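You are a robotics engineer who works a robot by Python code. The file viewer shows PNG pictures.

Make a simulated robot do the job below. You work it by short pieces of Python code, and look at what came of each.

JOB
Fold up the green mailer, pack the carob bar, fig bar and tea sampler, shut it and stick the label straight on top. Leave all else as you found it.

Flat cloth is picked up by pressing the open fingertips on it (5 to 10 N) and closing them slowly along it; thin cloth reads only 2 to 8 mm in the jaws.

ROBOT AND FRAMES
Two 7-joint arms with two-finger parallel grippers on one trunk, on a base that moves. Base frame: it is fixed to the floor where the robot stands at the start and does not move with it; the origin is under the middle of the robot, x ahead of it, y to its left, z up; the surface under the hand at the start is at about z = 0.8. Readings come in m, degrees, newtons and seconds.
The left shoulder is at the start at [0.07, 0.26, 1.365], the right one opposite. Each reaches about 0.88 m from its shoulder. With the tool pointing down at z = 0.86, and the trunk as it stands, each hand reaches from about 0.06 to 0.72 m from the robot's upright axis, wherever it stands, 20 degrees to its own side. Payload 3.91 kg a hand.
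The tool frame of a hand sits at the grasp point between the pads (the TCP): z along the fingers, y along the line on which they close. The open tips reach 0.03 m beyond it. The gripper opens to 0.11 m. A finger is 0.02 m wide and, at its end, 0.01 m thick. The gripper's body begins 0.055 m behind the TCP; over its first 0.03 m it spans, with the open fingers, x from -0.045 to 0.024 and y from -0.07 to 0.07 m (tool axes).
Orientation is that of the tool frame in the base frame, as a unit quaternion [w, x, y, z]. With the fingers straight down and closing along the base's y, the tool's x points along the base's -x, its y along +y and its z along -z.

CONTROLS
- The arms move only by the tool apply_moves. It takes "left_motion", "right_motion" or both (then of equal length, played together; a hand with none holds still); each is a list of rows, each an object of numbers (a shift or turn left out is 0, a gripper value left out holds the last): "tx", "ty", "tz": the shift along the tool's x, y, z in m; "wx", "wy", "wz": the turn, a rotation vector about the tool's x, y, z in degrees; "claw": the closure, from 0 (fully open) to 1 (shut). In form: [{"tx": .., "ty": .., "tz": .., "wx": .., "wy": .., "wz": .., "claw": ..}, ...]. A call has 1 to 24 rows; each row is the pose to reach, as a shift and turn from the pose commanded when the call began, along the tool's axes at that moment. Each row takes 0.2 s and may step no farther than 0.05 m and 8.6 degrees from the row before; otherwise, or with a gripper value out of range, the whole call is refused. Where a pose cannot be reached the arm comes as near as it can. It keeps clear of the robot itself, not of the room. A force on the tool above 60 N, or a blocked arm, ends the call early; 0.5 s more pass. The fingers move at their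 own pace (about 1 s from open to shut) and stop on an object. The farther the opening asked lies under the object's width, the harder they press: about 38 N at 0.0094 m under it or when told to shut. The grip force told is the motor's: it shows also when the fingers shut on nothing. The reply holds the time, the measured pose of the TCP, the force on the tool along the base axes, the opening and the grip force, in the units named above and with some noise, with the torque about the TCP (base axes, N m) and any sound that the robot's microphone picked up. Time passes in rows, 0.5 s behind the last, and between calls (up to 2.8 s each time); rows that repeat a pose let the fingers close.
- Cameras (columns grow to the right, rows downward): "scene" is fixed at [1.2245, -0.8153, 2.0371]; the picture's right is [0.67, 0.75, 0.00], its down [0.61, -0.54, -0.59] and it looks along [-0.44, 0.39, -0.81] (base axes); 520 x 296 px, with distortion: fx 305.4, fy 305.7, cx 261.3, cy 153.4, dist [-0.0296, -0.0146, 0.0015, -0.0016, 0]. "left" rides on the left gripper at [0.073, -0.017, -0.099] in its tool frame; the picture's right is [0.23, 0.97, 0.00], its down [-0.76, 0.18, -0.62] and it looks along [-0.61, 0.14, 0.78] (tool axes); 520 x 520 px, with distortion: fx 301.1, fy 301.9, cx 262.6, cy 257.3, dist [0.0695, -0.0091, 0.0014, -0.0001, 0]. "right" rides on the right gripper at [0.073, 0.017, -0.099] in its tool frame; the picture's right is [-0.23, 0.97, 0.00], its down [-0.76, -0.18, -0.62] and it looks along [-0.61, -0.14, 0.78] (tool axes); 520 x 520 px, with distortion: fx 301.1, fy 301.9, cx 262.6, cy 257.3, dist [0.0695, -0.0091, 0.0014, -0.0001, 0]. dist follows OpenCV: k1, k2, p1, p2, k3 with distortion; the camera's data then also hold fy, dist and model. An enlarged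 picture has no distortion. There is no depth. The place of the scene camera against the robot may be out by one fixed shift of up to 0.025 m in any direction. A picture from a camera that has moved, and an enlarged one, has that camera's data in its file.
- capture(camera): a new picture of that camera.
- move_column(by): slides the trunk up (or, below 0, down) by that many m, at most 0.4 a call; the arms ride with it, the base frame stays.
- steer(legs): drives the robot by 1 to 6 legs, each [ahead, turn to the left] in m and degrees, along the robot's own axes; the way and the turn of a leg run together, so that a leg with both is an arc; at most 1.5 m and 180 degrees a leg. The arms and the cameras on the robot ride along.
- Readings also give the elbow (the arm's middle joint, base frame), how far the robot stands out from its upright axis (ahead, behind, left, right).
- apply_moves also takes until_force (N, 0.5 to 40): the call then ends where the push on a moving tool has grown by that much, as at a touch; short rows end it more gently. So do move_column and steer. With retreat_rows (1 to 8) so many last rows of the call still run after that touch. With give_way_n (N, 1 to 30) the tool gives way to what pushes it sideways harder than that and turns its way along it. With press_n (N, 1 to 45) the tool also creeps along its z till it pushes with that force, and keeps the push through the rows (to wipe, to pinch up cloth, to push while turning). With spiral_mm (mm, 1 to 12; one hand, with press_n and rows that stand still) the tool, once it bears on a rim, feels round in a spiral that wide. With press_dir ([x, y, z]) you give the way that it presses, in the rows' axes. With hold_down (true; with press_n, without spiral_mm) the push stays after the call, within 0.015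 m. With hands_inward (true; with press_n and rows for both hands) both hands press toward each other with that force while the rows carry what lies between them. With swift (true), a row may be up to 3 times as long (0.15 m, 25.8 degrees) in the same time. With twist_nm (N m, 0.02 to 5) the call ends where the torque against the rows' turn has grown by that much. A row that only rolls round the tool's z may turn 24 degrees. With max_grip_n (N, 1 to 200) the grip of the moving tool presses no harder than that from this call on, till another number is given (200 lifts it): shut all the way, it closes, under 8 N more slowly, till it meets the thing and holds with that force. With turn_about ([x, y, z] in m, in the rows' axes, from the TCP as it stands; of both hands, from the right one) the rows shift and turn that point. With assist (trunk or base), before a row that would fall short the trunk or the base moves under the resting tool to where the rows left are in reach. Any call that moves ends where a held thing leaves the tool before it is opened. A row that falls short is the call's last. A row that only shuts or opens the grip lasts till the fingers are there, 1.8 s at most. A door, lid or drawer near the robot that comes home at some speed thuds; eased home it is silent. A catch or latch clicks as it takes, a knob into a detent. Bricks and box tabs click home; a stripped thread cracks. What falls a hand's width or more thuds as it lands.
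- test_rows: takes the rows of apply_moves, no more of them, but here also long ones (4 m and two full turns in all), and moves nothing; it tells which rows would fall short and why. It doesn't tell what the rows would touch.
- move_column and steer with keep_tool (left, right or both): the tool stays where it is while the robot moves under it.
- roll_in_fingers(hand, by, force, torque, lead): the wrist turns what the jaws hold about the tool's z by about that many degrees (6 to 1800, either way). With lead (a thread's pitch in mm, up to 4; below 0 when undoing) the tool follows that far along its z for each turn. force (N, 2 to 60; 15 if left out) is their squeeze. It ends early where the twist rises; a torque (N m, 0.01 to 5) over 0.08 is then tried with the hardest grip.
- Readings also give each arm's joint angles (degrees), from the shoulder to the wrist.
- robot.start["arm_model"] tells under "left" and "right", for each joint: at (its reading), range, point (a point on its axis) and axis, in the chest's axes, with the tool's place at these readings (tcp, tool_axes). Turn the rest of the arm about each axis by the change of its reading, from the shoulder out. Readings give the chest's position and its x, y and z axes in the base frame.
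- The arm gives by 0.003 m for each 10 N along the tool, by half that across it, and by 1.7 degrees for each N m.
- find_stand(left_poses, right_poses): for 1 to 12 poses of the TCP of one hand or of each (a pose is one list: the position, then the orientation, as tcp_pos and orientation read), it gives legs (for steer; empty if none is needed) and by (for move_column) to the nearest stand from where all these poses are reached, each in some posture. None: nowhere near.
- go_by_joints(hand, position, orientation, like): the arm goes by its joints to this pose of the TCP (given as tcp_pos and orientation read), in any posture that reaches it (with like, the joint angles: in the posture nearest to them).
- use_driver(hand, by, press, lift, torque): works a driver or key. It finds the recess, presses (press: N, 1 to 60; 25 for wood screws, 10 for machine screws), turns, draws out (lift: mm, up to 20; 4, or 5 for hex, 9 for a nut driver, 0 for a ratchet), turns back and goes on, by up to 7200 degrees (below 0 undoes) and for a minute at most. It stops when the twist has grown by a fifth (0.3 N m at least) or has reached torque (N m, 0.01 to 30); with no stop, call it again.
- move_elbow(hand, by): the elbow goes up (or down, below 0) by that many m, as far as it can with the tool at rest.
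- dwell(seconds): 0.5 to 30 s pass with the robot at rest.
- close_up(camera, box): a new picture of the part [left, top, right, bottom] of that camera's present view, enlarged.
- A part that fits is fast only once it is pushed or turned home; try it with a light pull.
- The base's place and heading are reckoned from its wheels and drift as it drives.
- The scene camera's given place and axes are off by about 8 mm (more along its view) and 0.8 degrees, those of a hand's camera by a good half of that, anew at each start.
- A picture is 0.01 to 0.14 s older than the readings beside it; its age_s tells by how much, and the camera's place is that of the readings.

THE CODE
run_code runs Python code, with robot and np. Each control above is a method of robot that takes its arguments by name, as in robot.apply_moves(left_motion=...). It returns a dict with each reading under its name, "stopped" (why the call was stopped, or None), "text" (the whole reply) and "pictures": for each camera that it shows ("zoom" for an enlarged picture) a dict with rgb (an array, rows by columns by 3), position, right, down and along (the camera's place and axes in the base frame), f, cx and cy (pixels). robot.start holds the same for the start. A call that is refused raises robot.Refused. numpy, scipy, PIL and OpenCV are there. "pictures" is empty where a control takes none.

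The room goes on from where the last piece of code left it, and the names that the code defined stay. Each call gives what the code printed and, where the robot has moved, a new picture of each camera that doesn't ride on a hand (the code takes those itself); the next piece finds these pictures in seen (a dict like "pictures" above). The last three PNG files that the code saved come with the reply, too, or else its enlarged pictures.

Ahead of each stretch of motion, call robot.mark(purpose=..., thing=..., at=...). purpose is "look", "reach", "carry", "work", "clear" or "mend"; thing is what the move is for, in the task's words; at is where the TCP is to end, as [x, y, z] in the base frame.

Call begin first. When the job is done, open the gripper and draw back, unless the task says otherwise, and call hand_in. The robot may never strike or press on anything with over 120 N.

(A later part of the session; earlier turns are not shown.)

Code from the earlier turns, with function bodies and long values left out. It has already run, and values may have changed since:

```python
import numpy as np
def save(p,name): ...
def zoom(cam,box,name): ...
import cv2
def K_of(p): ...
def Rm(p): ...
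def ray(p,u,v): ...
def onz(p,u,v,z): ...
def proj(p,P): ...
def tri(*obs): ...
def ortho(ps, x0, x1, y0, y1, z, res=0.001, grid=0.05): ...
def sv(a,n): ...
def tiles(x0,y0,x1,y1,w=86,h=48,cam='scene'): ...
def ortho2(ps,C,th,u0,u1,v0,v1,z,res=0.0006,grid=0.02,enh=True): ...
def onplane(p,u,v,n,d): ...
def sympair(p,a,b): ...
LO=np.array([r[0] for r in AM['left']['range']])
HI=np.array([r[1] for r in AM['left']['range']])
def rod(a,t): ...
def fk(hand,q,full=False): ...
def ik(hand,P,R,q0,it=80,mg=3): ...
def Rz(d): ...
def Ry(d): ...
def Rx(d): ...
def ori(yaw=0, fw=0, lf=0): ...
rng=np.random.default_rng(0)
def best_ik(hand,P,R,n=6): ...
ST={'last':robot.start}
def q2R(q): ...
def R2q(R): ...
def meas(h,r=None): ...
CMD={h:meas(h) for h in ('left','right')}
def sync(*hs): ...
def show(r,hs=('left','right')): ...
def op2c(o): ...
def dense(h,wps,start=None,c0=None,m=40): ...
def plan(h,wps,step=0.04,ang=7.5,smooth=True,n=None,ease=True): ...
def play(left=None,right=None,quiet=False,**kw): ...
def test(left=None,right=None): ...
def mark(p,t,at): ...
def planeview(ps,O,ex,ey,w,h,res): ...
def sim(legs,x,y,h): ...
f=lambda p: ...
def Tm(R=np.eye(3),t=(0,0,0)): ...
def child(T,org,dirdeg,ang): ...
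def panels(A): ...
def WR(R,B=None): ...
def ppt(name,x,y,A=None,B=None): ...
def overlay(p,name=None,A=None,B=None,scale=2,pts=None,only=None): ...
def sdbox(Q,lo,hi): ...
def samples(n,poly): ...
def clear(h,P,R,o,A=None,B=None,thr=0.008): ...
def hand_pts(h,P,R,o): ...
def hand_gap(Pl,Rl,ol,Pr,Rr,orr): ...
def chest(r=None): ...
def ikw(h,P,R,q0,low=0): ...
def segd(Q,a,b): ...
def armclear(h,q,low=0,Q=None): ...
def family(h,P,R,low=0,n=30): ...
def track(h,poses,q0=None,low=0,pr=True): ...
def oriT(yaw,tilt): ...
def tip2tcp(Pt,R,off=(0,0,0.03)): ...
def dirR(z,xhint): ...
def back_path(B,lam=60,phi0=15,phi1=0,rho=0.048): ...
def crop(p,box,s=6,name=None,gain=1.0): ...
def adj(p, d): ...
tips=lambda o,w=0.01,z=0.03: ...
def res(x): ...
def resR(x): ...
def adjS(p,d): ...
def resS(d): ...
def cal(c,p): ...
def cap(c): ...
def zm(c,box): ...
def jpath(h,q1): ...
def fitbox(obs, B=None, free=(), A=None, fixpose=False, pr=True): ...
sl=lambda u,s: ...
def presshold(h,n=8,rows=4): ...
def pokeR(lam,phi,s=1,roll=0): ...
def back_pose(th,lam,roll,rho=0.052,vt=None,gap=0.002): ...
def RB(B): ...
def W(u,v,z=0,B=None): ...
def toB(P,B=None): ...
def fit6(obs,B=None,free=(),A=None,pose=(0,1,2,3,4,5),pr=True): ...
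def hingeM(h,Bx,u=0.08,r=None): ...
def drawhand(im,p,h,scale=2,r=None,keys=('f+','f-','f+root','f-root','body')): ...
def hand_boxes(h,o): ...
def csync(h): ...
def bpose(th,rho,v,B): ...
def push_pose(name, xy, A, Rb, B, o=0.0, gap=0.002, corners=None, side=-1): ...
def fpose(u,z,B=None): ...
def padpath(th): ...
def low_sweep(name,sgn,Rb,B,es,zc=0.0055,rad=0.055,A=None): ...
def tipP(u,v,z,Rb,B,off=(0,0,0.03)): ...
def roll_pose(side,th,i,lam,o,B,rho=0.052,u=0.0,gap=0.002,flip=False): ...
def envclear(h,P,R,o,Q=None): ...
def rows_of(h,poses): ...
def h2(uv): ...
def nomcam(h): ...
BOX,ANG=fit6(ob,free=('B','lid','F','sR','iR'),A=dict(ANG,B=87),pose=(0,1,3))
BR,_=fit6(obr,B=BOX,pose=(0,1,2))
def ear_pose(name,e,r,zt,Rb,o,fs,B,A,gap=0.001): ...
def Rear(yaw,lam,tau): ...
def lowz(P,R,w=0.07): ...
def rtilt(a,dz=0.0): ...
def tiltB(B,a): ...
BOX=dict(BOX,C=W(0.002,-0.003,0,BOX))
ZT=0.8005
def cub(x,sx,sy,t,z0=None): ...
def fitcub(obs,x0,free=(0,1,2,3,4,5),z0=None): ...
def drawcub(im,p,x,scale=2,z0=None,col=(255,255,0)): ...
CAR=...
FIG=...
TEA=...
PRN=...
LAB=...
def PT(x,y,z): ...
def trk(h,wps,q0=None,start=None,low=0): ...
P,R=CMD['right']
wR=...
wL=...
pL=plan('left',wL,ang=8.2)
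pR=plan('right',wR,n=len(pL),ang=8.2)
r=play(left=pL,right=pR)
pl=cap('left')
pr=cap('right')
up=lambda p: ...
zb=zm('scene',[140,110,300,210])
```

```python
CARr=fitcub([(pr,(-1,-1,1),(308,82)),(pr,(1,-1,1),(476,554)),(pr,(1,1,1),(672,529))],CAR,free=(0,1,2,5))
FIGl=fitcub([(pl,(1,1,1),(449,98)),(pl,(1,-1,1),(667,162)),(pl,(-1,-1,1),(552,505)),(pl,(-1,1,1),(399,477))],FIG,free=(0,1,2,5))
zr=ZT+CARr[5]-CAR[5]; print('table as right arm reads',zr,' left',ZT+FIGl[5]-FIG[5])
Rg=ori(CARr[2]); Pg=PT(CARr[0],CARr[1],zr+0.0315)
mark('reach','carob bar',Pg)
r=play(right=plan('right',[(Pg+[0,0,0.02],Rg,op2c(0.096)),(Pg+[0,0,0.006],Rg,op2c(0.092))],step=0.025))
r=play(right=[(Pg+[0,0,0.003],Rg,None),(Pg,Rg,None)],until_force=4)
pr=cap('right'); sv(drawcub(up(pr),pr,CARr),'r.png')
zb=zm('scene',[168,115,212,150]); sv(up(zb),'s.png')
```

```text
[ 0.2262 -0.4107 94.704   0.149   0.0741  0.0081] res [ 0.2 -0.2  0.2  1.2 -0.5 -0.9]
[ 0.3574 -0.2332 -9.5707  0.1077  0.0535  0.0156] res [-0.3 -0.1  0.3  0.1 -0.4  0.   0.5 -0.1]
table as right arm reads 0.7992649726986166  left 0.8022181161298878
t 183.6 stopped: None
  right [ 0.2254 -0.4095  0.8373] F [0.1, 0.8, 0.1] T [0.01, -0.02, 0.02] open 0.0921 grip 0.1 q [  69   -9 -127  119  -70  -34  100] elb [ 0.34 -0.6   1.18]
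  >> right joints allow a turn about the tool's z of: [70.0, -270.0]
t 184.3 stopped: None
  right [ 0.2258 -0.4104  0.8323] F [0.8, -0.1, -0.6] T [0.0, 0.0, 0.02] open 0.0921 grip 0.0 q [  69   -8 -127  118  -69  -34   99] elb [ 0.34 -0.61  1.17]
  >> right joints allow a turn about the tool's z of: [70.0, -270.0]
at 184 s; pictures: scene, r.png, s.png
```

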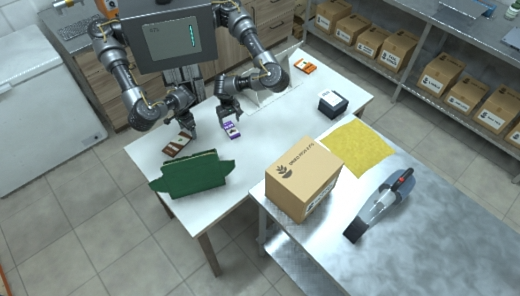

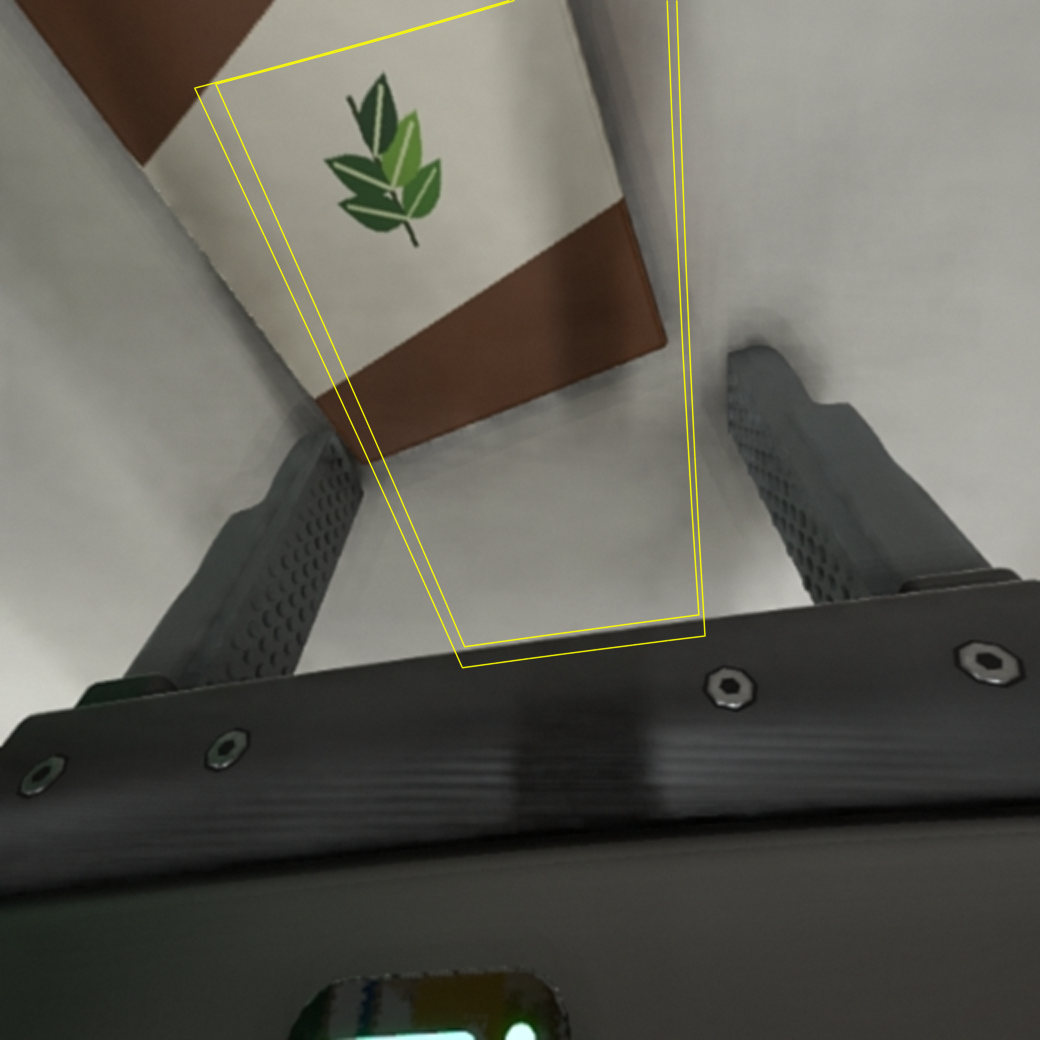

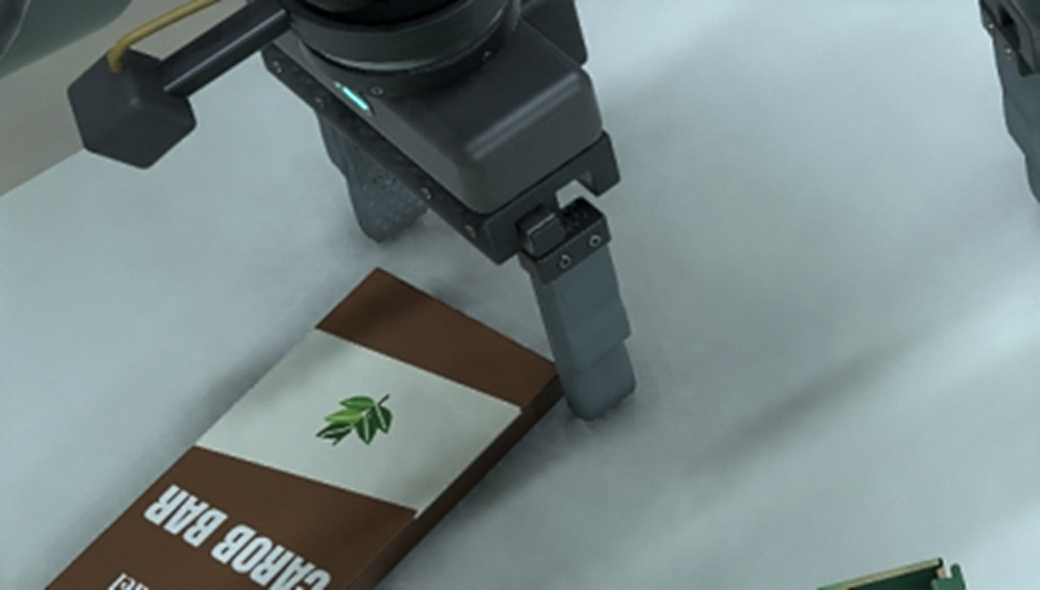

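```python
zc=zm('scene',[155,125,205,165]); 
CARr=fitcub([(pr,(1,-1,1),(360,466)),(pr,(1,1,1),(668,345))],[0.24,-0.48,105,0.149,0.0741,0.0081],free=(0,1,2))
CAR2=fitcub([(zb,(1,1,1),(378,267)),(zb,(1,-1,1),(558,373))],[0.24,-0.48,105,0.149,0.0741,0.0094],free=(0,1,2))
sv(drawcub(up(pr),pr,CARr),'r.png'); sv(drawcub(up(zc),zc,CAR2),'a.png')
zs=zm('scene',[130,40,380,210]); im=overlay(zs,None,ANG,BOX)
for x in (FIG,TEA,PRN,LAB,CAR2): drawcub(im,zs,x)
sv(im,'s.png')
print(toB(cub(CAR2,-1,-1,0),BOX),toB(cub(CAR2,1,-1,0),BOX))
```

```text
[  0.251   -0.4922 106.0716   0.149    0.0741   0.0081] res [-0.1  0.1  0.1 -0. ]
[  0.2512  -0.4953 104.6204   0.149    0.0741   0.0094] res [-0.1 -0.1  0.1  0.1]
[-0.1451 -0.0897 -0.0023] [-0.235   0.0292 -0.0023]
at 184 s; pictures: r.png, a.png, s.png
```

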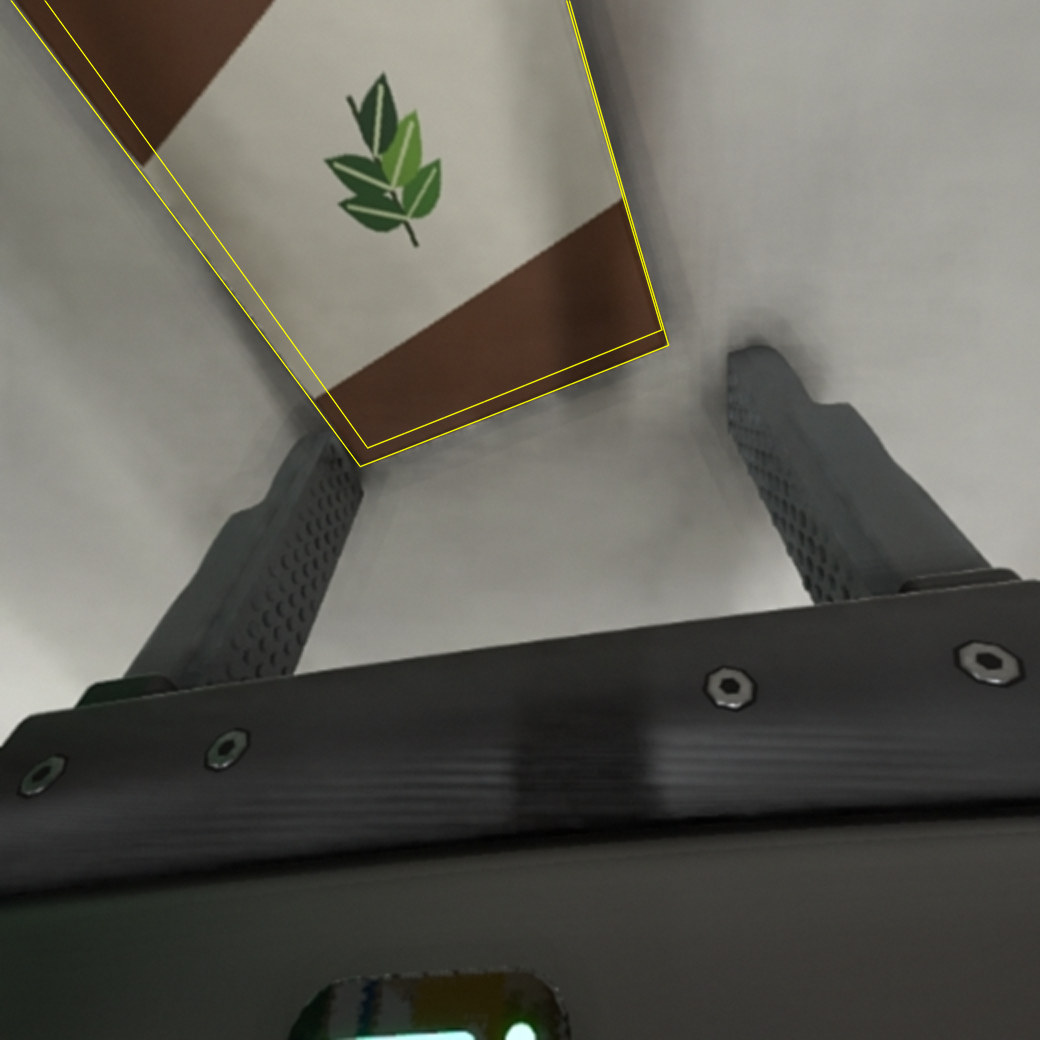

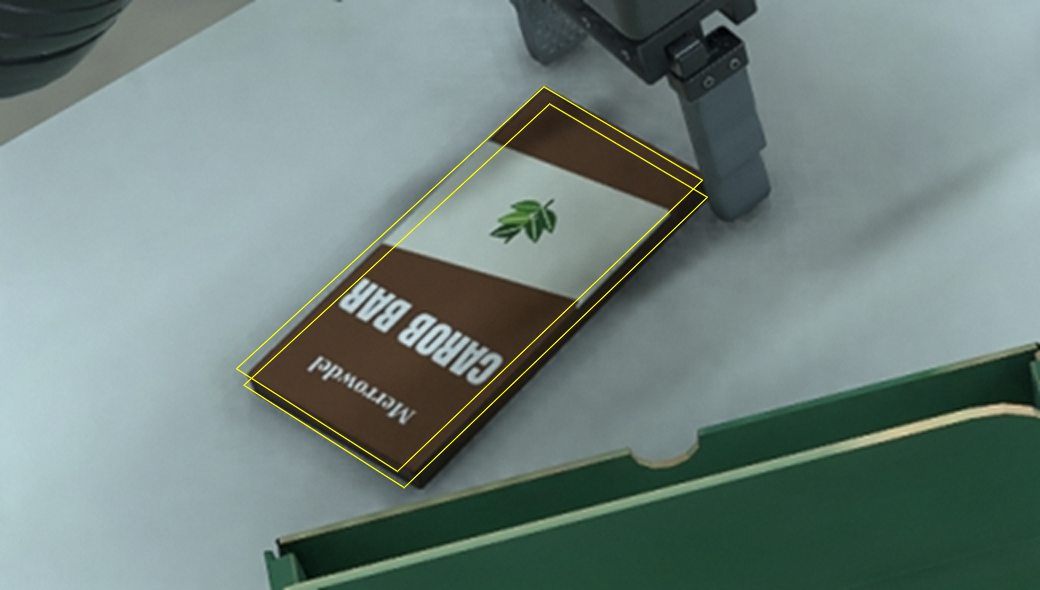

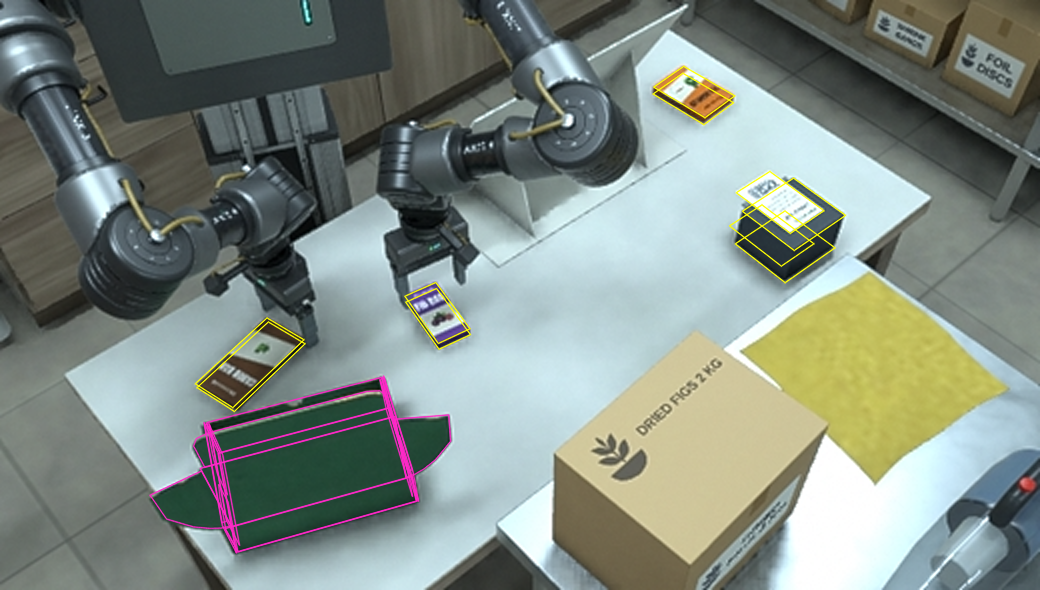

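```python
Rg=ori(CARr[2]); Pg=PT(CARr[0],CARr[1],zr+0.0315); P0=CMD['right'][0]
mark('mend','carob bar',Pg)
w=[(P0*0.75+Pg*0.25+[0,0,0.012],ori(100),op2c(0.102)),(P0*0.1+Pg*0.9+[0,0,0.013],Rg,op2c(0.10)),(Pg+[0,0,0.003],Rg,op2c(0.094))]
r=play(right=plan('right',w,step=0.025))
r=play(right=[(Pg,Rg,None)],until_force=4)
pr=cap('right'); sv(drawcub(up(pr),pr,CARr),'r.png')
```

```text
t 185.9 stopped: None
  right [ 0.2496 -0.4922  0.8345] F [0.2, 0.2, 1.1] T [0.0, 0.0, 0.03] open 0.0939 grip 0.0 q [  73    7 -127  120  -63  -34   72] elb [ 0.32 -0.7   1.2 ]
  >> right joints allow a turn about the tool's z of: [100.0, -250.0]
t 186.5 stopped: None
  right [ 0.2497 -0.4922  0.83  ] F [0.3, 0.1, 0.6] T [0.01, 0.03, 0.02] open 0.0939 grip 0.1 q [  72    7 -127  120  -63  -34   71] elb [ 0.32 -0.7   1.19]
  >> right joints allow a turn about the tool's z of: [100.0, -240.0]
at 186 s; pictures: scene, r.png
```

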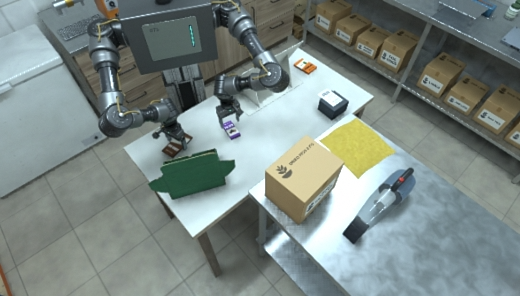

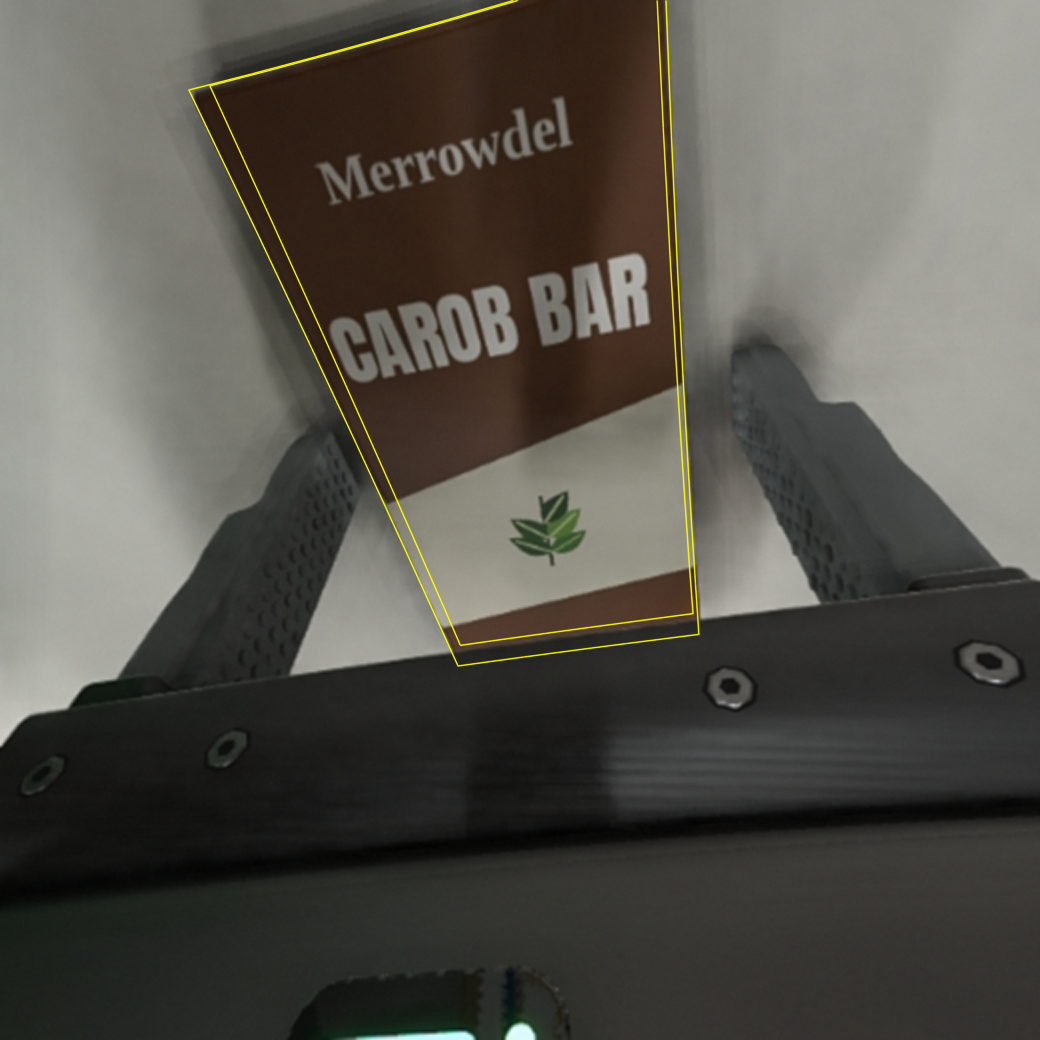

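```python
mark('reach','carob bar',Pg)
r=play(right=[(Pg,Rg,1.0)],max_grip_n=16)
assert 0.066<r['right_opening']<0.08
BR=dict(BR,C=W(0.002,-0.003,0,BR)); VS=0.012
Rp=RB(BR)@ori(90); Pp=W(0,VS,0.0315,BR)
w=[(Pg+[0.004,0,0.05],ori(104),None),(PT(0.32,-0.497,0.925),ori(90),None),(W(-0.02,VS,0.128,BR),ori(70),None),(W(0,VS,0.105,BR),Rp,None)]
p=plan('right',w,step=0.035)
print([c for x in p for c in clear('right',x[0],x[1],0.075,ANG,BR,0.012)])
print([ (round(toB(x[0],BR)[0],3),round(toB(x[0],BR)[2]-0.031,3)) for x in p])
mark('carry','carob bar',Pp)
r=play(right=p)
pr=cap('right'); overlay(pr,'r.png',ANG,BR)
```

```text
t 188.0 stopped: None
  right [ 0.2507 -0.4926  0.832 ] F [-0.2, 1.1, 1.0] T [-0.11, -0.02, 0.02] open 0.0749 grip 14.3 q [  72    7 -127  120  -63  -34   71] elb [ 0.32 -0.7   1.19]
  >> right joints allow a turn about the tool's z of: [100.0, -240.0]
[]
[(np.float64(-0.217), np.float64(0.021)), (np.float64(-0.214), np.float64(0.051)), (np.float64(-0.194), np.float64(0.075)), (np.float64(-0.162), np.float64(0.092)), (np.float64(-0.131), np.float64(0.095)), (np.float64(-0.098), np.float64(0.096)), (np.float64(-0.063), np.float64(0.097)), (np.float64(-0.032), np.float64(0.097)), (np.float64(-0.008), np.float64(0.087)), (np.float64(-0.0), np.float64(0.074))]
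t 190.5 stopped: None
  right [ 0.4746 -0.5226  0.9058] F [0.3, 0.3, -1.1] T [0.0, -0.03, -0.03] open 0.0748 grip 13.9 q [  85    4 -115   85  -64   -3   81] elb [ 0.35 -0.69  1.28]
  >> right joints allow a turn about the tool's z of: [100.0, -270.0]
at 191 s; pictures: scene, r.png
```

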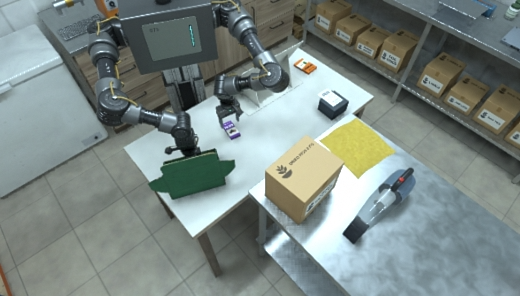

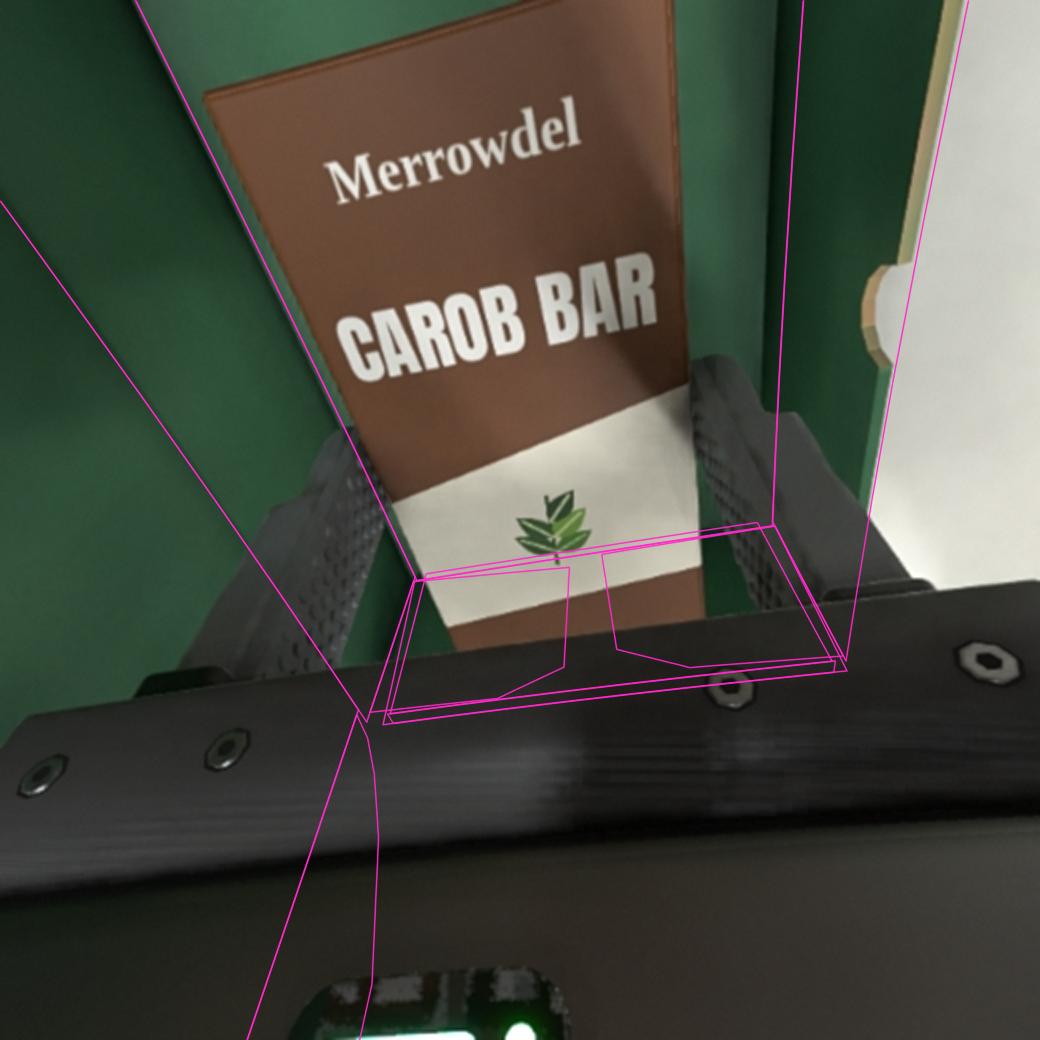

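```python
BR=dict(BR,C=W(0.003,0,0,BR)); Pp=W(0,VS,0.0315,BR)
mark('carry','carob bar',Pp)
r=play(right=plan('right',[(Pp+[0,0,0.008],Rp,None)],step=0.03))
r=play(right=[(Pp+[0,0,d],Rp,None) for d in (0.004,0.001,-0.002,-0.004)],until_force=3)
print(toB(meas('right')[0],BR))
pr=cap('right'); overlay(pr,'r.png',ANG,BR)
```

```text
t 191.9 stopped: None
  right [ 0.478  -0.5213  0.8402] F [-0.3, 0.2, -1.1] T [0.05, -0.02, 0.0] open 0.0748 grip 14.3 q [  78    1 -120   75  -58   -4   76] elb [ 0.35 -0.67  1.23]
  >> right joints allow a turn about the tool's z of: [110.0, -260.0]
t 193.2 stopped: stopped in row 4 (right hand): the force on the tool changed by as much as was asked; the commanded pose now lies on the row's line, as far along as the tool got
  right [ 0.479  -0.5221  0.8349] F [0.6, 0.4, -1.1] T [-0.05, -0.01, -0.04] open 0.0748 grip 13.9 q [  78    1 -120   74  -57   -4   75] elb [ 0.35 -0.67  1.23]
  >> right joints allow a turn about the tool's z of: [110.0, -260.0] | stopped in row 4 (right hand): the force on the tool changed by as much as was asked; the commanded pose now lies on the row's line, as far along as the tool got
[0.0013 0.0127 0.0343]
at 193 s; pictures: scene, r.png
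```

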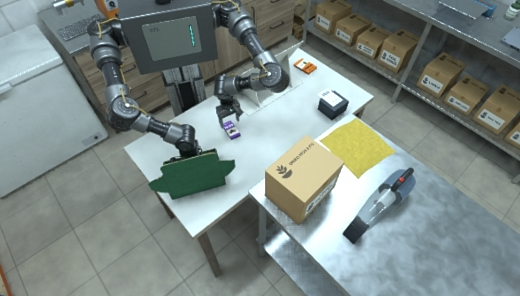

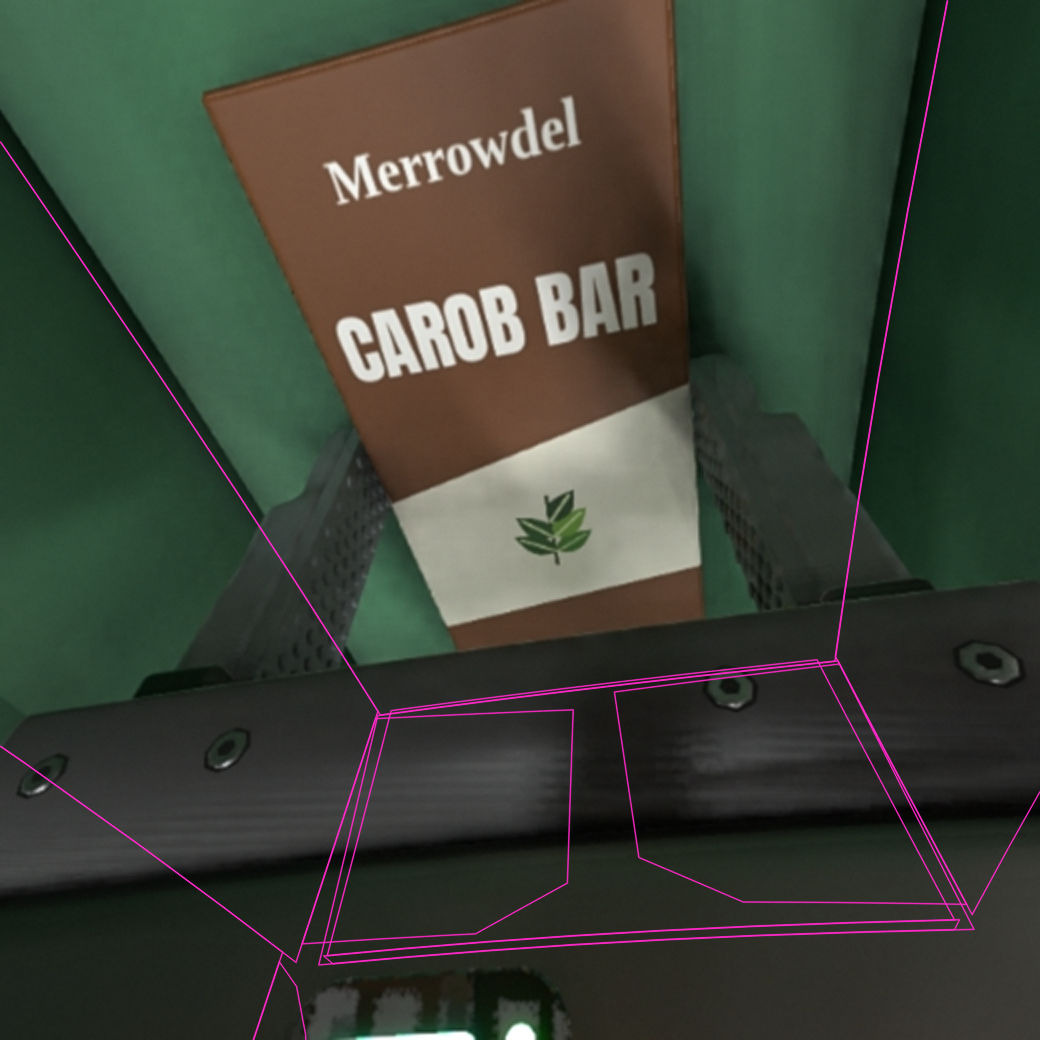

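```python
def pinch_pose(name,tip,d,xdir,A,B,o=0.0):
    # fingertips at panel point tip, hand pointing along in-plane direction d, tool x along in-plane xdir
    T=panels(A)[name][0]; z=T[:3,:3]@np.r_[d,0]; z/=np.linalg.norm(z); x=T[:3,:3]@np.r_[xdir,0]; x-=z*(x@z); x/=np.linalg.norm(x)
    Rb=np.c_[x,np.cross(z,x),z]; pt=(T@np.r_[tip,-0.001,1])[:3]
    return W(*(pt-z*0.03),B=B),RB(B)@Rb,op2c(o)
def wing_pose(side,w,psi,eps,B,A=None,cam=1,o=0.0,tip=(0.035,0.097),back=0):
    s=1 if side=='L' else -1; A=dict(A or ANG); A['w'+side]=w; A['lid']=180-psi-A['B']; e=np.radians(eps)
    d=np.array([-np.cos(e),s*np.sin(e)]); xd=np.array([-np.sin(e),-s*np.cos(e)])*cam
    return pinch_pose('w'+side,np.array([tip[0],-s*tip[1]])-d*back,d,xd,A,B,o)
c0,Rc0=chest(); hd=Rc0[:,0]; print(c0)
def selfd(h,q,low=0):
    p,R,pts,_=fk(h,q,True); return pts
def best_track(h,poses,back,low,n=12):
    res=[]
    for k in range(n):
        q=rng.uniform(LO,HI); q,e,el=ikw(h,poses[0][0]+hd*back,poses[0][1],q,low)
        if e>1e-3: continue
        q0=q.copy(); worst=0; mg=99
        for P,R,*_ in poses[1:]:
            q,e,el=ikw(h,P+hd*back,R,q,low); worst=max(worst,e); mg=min(mg,np.minimum(q-LO,HI-q).min())
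        res.append((worst,mg,q0,q,el-hd*back))
    res.sort(key=lambda x:(round(x[0],3),-x[1])); return res
A2=dict(ANG,tuck=66)
seqs={}
for side,h,B in (('L','left',BOX),('R','right',BR)):
    seqs[h]=[wing_pose(side,w,95-w*0.1,47,B,A2) for w in np.linspace(0,95,9)]+[wing_pose(side,95,p,47,B,A2) for p in (78,70,62,55)]
for back in (0,0.12,0.24):
  for low in (0,0.15):
    for h in seqs:
        r_=best_track(h,seqs[h],back,low,8)
        print(back,low,h,[('%.3f'%x[0],int(x[1]),np.round(x[2]).astype(int).tolist(),np.round(x[3]).astype(int).tolist(),np.round(x[4],2).tolist()) for x in r_[:1]])
```

```text
[ 0.0344 -0.2815  1.3239]
0 0 left [('0.107', 3, [77, 28, -91, 72, -52, 25, -130], [82, -20, -144, 96, -81, -69, 60], [0.46, -0.34, 1.25])]
code13:28: RuntimeWarning: divide by zero encountered in scalar divide
  dq*=min(1,20/np.abs(dq).max())
0 0 right [('0.153', 3, [71, 35, -75, 61, -72, 26, -153], [98, -20, -144, 114, -81, -44, 67], [0.38, -0.55, 1.35])]
0 0.15 left []
0 0.15 right [('0.107', 3, [113, 38, -134, 83, -22, 50, -109], [123, -20, -144, 141, -81, -44, 84], [0.34, -0.53, 1.34])]
0.12 0 left [('0.000', 3, [80, 4, -138, 20, 4, 69, -92], [69, -4, -120, 79, -81, -93, 25], [0.39, -0.21, 1.18])]
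0.12 0 right []
0.12 0.15 left [('0.050', 3, [82, -11, 30, 20, 51, -105, 48], [22, -10, -50, 106, 71, -39, 152], [0.2, -0.16, 0.84])]
0.12 0.15 right [('0.051', 3, [83, 1, 30, 15, 43, -109, 46], [26, 15, -55, 117, 71, -53, 167], [0.03, -0.64, 0.85])]
0.24 0 left []
0.24 0 right []
0.24 0.15 left []
0.24 0.15 right []
at 193 s; pictures: none, as the robot has not moved
```

```python
def Alid(psi,A=None,**k):
    A=dict(A or ANG,**k); A['lid']=180-psi-A['B']; return A
def tuck_pose(h,t,psi,lean,v,B,depth=0.036,o=0.0,back=0,A=None):
    s=1 if h=='left' else -1; l=np.radians(lean); d=np.array([-np.cos(l),-s*np.sin(l)]); xd=np.array([-np.sin(l),s*np.cos(l)])
    return pinch_pose('tuck',np.array([0.066-depth,v])-d*back,d,xd,Alid(psi,A,tuck=t),B,o)
def wing_push(side,w,psi,Rb,B,x=0.047,y=0.098,gap=0.002,A=None):
    s=1 if side=='L' else -1; cs=np.array([(a,b,0.03) for a in (-0.01,0.01) for b in (-0.01,0.01)])
    return push_pose('w'+side,(x,-s*y),Alid(psi,A,**{'w'+side:w}),Rb,B,corners=cs,gap=gap)
def qs(h,poses,q0,low):
    q=np.array(q0,float); worst=0; mg=99
    for P,R,*_ in poses:
        q,e,el=ikw(h,P,R,q,low); worst=max(worst,e); mg=min(mg,np.minimum(q-LO,HI-q).min())
    print('   err %.3f margin %d'%(worst,mg),np.round(q).astype(int),np.round(el,2),'clr %.3f'%armclear(h,q,low)); return q
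qR=ST['last']['right_joint angles']; qL=[76,-10,-112,60,-65,0,70]
for low in (0,-0.08):
    print('== low',low)
    print('R holds tuck'); q=qs('right',[tuck_pose('right',0,94,35,-0.04,BR)],qR,low)
    print('R wing'); q=qs('right',[wing_push('R',w,94,ori(90-0.45*w,0,40),BR) for w in np.linspace(0,132,8)],q,low)
    print('R back'); q=qs('right',[tipP(0.098,-0.075,0.055,ori(90,0,48),BR),tipP(0.098,-0.03,0.055,ori(90,0,20),BR)],q,low)
    print('L wing'); q=qs('left',[wing_push('L',w,94,ori(-90+0.45*w,0,-40),BOX) for w in np.linspace(0,132,8)],qL,low)
    print('L holds tuck'); q=qs('left',[tuck_pose('left',0,94,30,0.02,BOX)],q,low)
    for ps in (95,105,115):
        print('L folds, psi',ps); q2=qs('left',[tuck_pose('left',t,94+(ps-94)*t/95,30,0.02,BOX) for t in np.linspace(0,95,10)],q,low)
    print('L closes'); q2=qs('left',[tipP(u,0.01,z,ori(-90,f,-l),BOX) for u,z,f,l in ((0.07,0.24,30,15),(0.0,0.2,25,10),(-0.04,0.11,20,5),(-0.06,0.076,5,5))],q2,low)
```

```text
== low 0
R holds tuck
   err 0.000 margin 33 [  95   28 -105   80  -50   29   62] [ 0.26 -0.82  1.35] clr 0.368
R wing
   err 0.000 margin 35 [ 78  41 -94  91 -48  17 110] [ 0.19 -0.87  1.26] clr 0.414
R back
   err 0.000 margin 31 [  80   14 -115   65  -44   14   56] [ 0.31 -0.75  1.25] clr 0.269
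L wing
   err 0.000 margin 30 [ 73  27 -83  89 -54   6 117] [ 0.57 -0.07  1.22] clr 0.128
L holds tuck
   err 0.000 margin 25 [ 93   8 -97  68 -59  22  68] [ 0.56 -0.2   1.34] clr 0.173
L folds, psi 95
   err 0.000 margin 4 [  62   11 -128   99   79  -44  -50] [ 0.52 -0.15  1.13] clr 0.107
L folds, psi 105
   err 0.000 margin 8 [  76    9 -138  101   67  -57  -22] [ 0.55 -0.17  1.21] clr 0.152
L folds, psi 115
   err 0.000 margin 22 [  79   15 -125  102   30  -54    4] [ 0.56 -0.14  1.23] clr 0.162
L closes
   err 0.000 margin 3 [  75   -4 -101   88  -74  -20   91] [ 0.51 -0.26  1.22] clr 0.157
== low -0.08
R holds tuck
   err 0.000 margin 39 [  88   26 -108   75  -45   27   58] [ 0.27 -0.81  1.38] clr 0.368
R wing
   err 0.000 margin 34 [ 70  38 -94  82 -44  17 102] [ 0.19 -0.85  1.29] clr 0.414
R back
   err 0.000 margin 27 [  72    9 -119   50  -39   18   51] [ 0.31 -0.71  1.27] clr 0.269
L wing
   err 0.000 margin 34 [ 65  24 -85  80 -49   5 108] [ 0.55 -0.08  1.26] clr 0.128
L holds tuck
   err 0.000 margin 29 [  85    6 -100   63  -54   19   63] [ 0.55 -0.2   1.37] clr 0.173
L folds, psi 95
   err 0.000 margin 3 [  58    6 -139   82   81  -42  -36] [ 0.49 -0.17  1.18] clr 0.153
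L folds, psi 105
   err 0.000 margin 7 [  67    7 -139   88   65  -50  -18] [ 0.52 -0.17  1.23] clr 0.191
L folds, psi 115
   err 0.000 margin 17 [  70   12 -129   90   39  -48    1] [ 0.54 -0.15  1.26] clr 0.209
L closes
   err 0.000 margin 5 [ 62  -4 -97  75 -71 -30  75] [ 0.48 -0.25  1.22] clr 0.187
at 193 s; pictures: none, as the robot has not moved
```

```python
sync('right'); P,R=CMD['right']
mark('clear','carob bar',P+[0,0,0.1])
r=play(right=[(P,R,op2c(0.09))],max_grip_n=200,quiet=True); sync('right'); P,R=CMD['right']
Pk,Rk=tipP(0.05,-0.175,0.32,ori(90,0,33),BR)
wR=[(P+[0,0,0.09],R,op2c(0.085)),(*tipP(-0.005,-0.06,0.2,ori(90,0,12),BR),op2c(0.05)),(Pk,Rk,op2c(0.03))]
zl=ZT+FIGl[5]-FIG[5]; Rf=ori(FIGl[2]+180); Pf=PT(FIGl[0],FIGl[1],zl+0.0325)
pR=plan('right',wR); pL=plan('left',[(Pf+[0,0,0.02],Rf,op2c(0.076)),(Pf,Rf,op2c(0.072))],step=0.015)
print([c for x in pR for c in clear('right',x[0],x[1],0.11*(1-x[2]),ANG,BR,0.012)])
pL=[(*CMD['left'],None)]*max(0,len(pR)-len(pL))+pL
test(left=pL,right=pR)
mark('reach','fig bar',Pf)
r=play(left=pL,right=pR)
pl=cap('left'); sv(drawcub(up(pl),pl,FIGl),'l.png')
pr=cap('right'); overlay(pr,'r.png',ANG,BR)
```

```text
[]
TEST 12 rows: every row is in reach
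t 197.3 stopped: None
  left [ 0.3577 -0.2338  0.8329] F [0.5, 0.0, -0.1] T [0.02, 0.0, -0.01] open 0.0724 grip 0.1 q [  70   18 -125  124  -65  -38   26] elb [ 0.55 -0.11  1.18]
  right [ 0.446  -0.7295  1.1456] F [0.6, 0.2, -0.4] T [-0.02, 0.0, 0.0] open 0.0304 grip 0.0 q [ 103   48 -103   95  -60   30   55] elb [ 0.14 -0.89  1.38]
  >> left joints allow a turn about the tool's z of: [200.0, -140.0] | right joints allow a turn about the tool's z of: [120.0, -240.0]
at 197 s; pictures: scene, l.png, r.png
```

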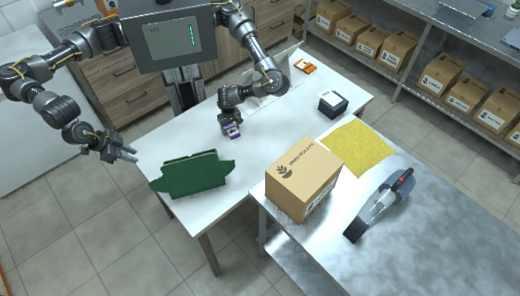

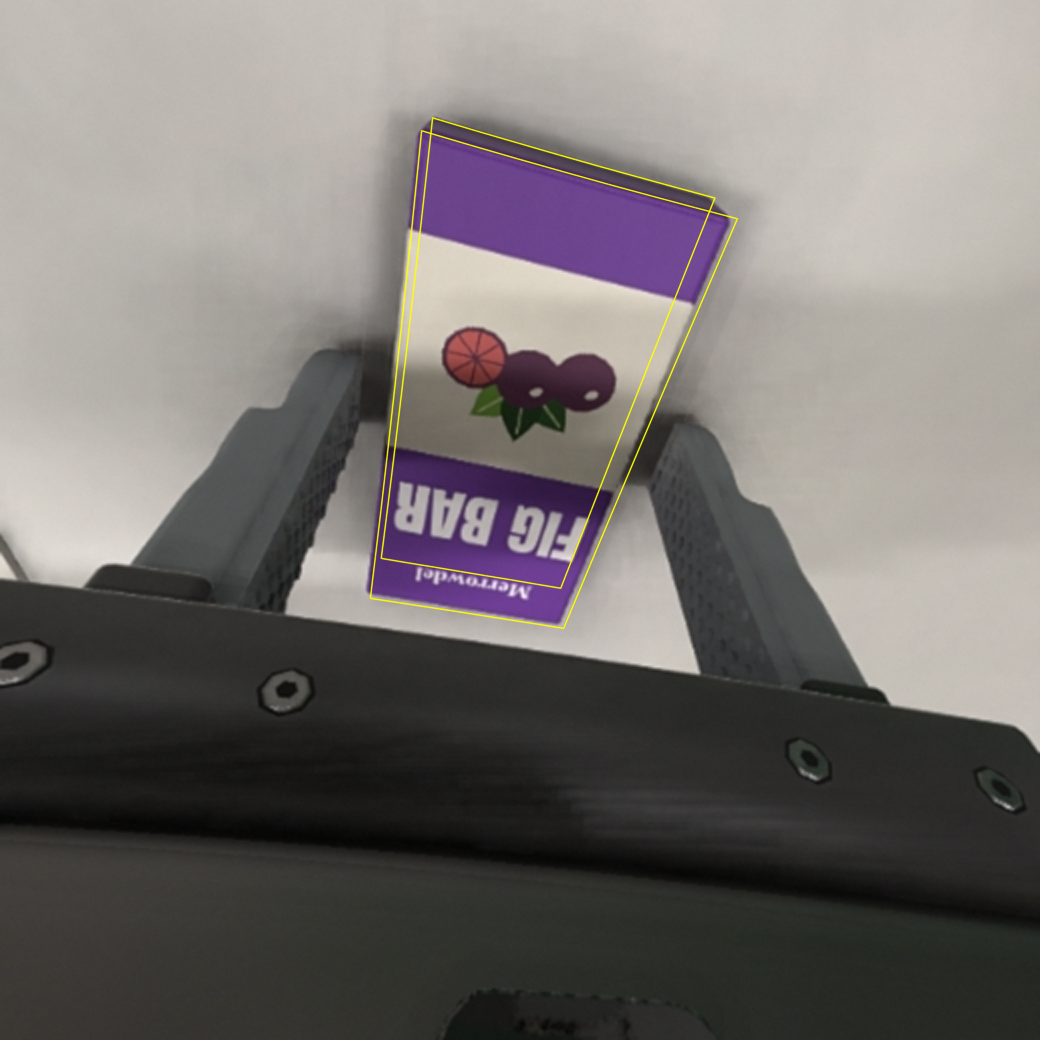

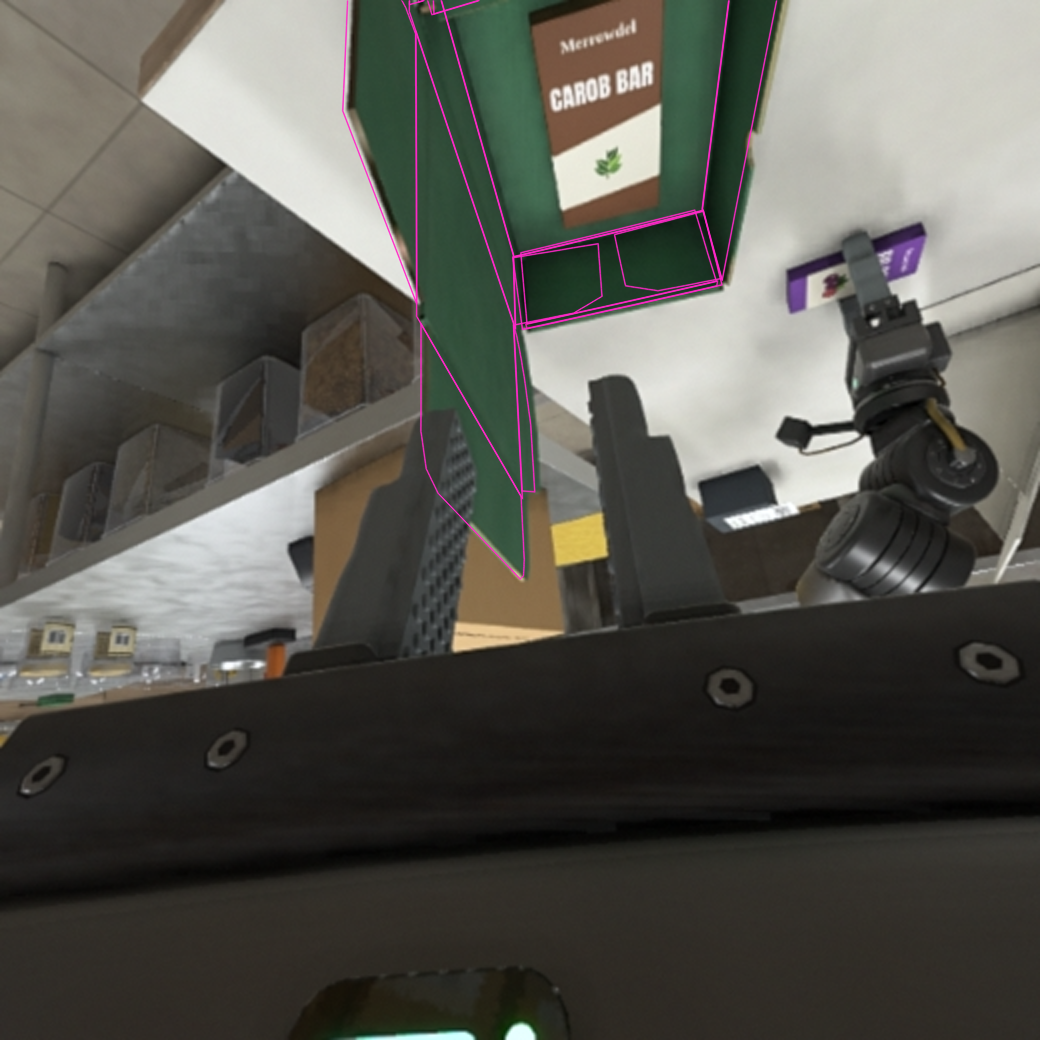

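```python
mark('reach','fig bar',Pf)
r=play(left=[(Pf,Rf,1.0)],max_grip_n=14)
assert 0.046<r['left_opening']<0.06
Rq=RB(BOX)@ori(270); Pq=W(0,VS,0.0095+0.031,BOX)
w=[(Pf+[0.003,-0.005,0.05],ori(177),None),(W(-0.14,0.15,0.125,BOX),ori(205),None),(W(-0.02,0.03,0.128,BOX),ori(243),None),(W(0,VS,0.095,BOX),Rq,None),(Pq+[0,0,0.008],Rq,None)]
p=plan('left',w,step=0.035)
print([c for x in p for c in clear('left',x[0],x[1],0.055,ANG,BOX,0.012)])
print([ np.round(toB(x[0],BOX)-[0,0,0.031],3).tolist() for x in p]); rt=test(left=p)
assert 'every row' in rt['text']
mark('carry','fig bar',Pq)
r=play(left=p)
pl=cap('left'); overlay(pl,'l.png',ANG,BOX); print(toB(meas('left')[0],BOX))
```

```text
t 199.4 stopped: None
  left [ 0.3574 -0.2335  0.8325] F [-0.5, 0.1, 0.2] T [0.04, 0.02, -0.03] open 0.0547 grip 11.9 q [  70   18 -125  124  -65  -38   26] elb [ 0.55 -0.11  1.18]
  >> left joints allow a turn about the tool's z of: [200.0, -140.0]
[]
[[-0.221, 0.229, 0.025], [-0.216, 0.226, 0.053], [-0.203, 0.213, 0.07], [-0.181, 0.191, 0.083], [-0.155, 0.165, 0.092], [-0.132, 0.142, 0.094], [-0.109, 0.118, 0.095], [-0.084, 0.093, 0.096], [-0.059, 0.068, 0.097], [-0.036, 0.046, 0.097], [-0.016, 0.027, 0.096], [-0.0, 0.012, 0.066], [-0.0, 0.012, 0.032], [-0.0, 0.012, 0.017]]
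TEST 14 rows: every row is in reach
t 202.7 stopped: None
  left [ 0.478  -0.5189  0.8524] F [0.4, -0.4, -1.1] T [-0.01, 0.02, -0.01] open 0.0547 grip 11.6 q [  75  -14 -115   57  -64   -1   74] elb [ 0.47 -0.3   1.22]
  >> left joints allow a turn about the tool's z of: [270.0, -120.0]
[-0.001   0.0123  0.0496]
at 203 s; pictures: scene, l.png
```

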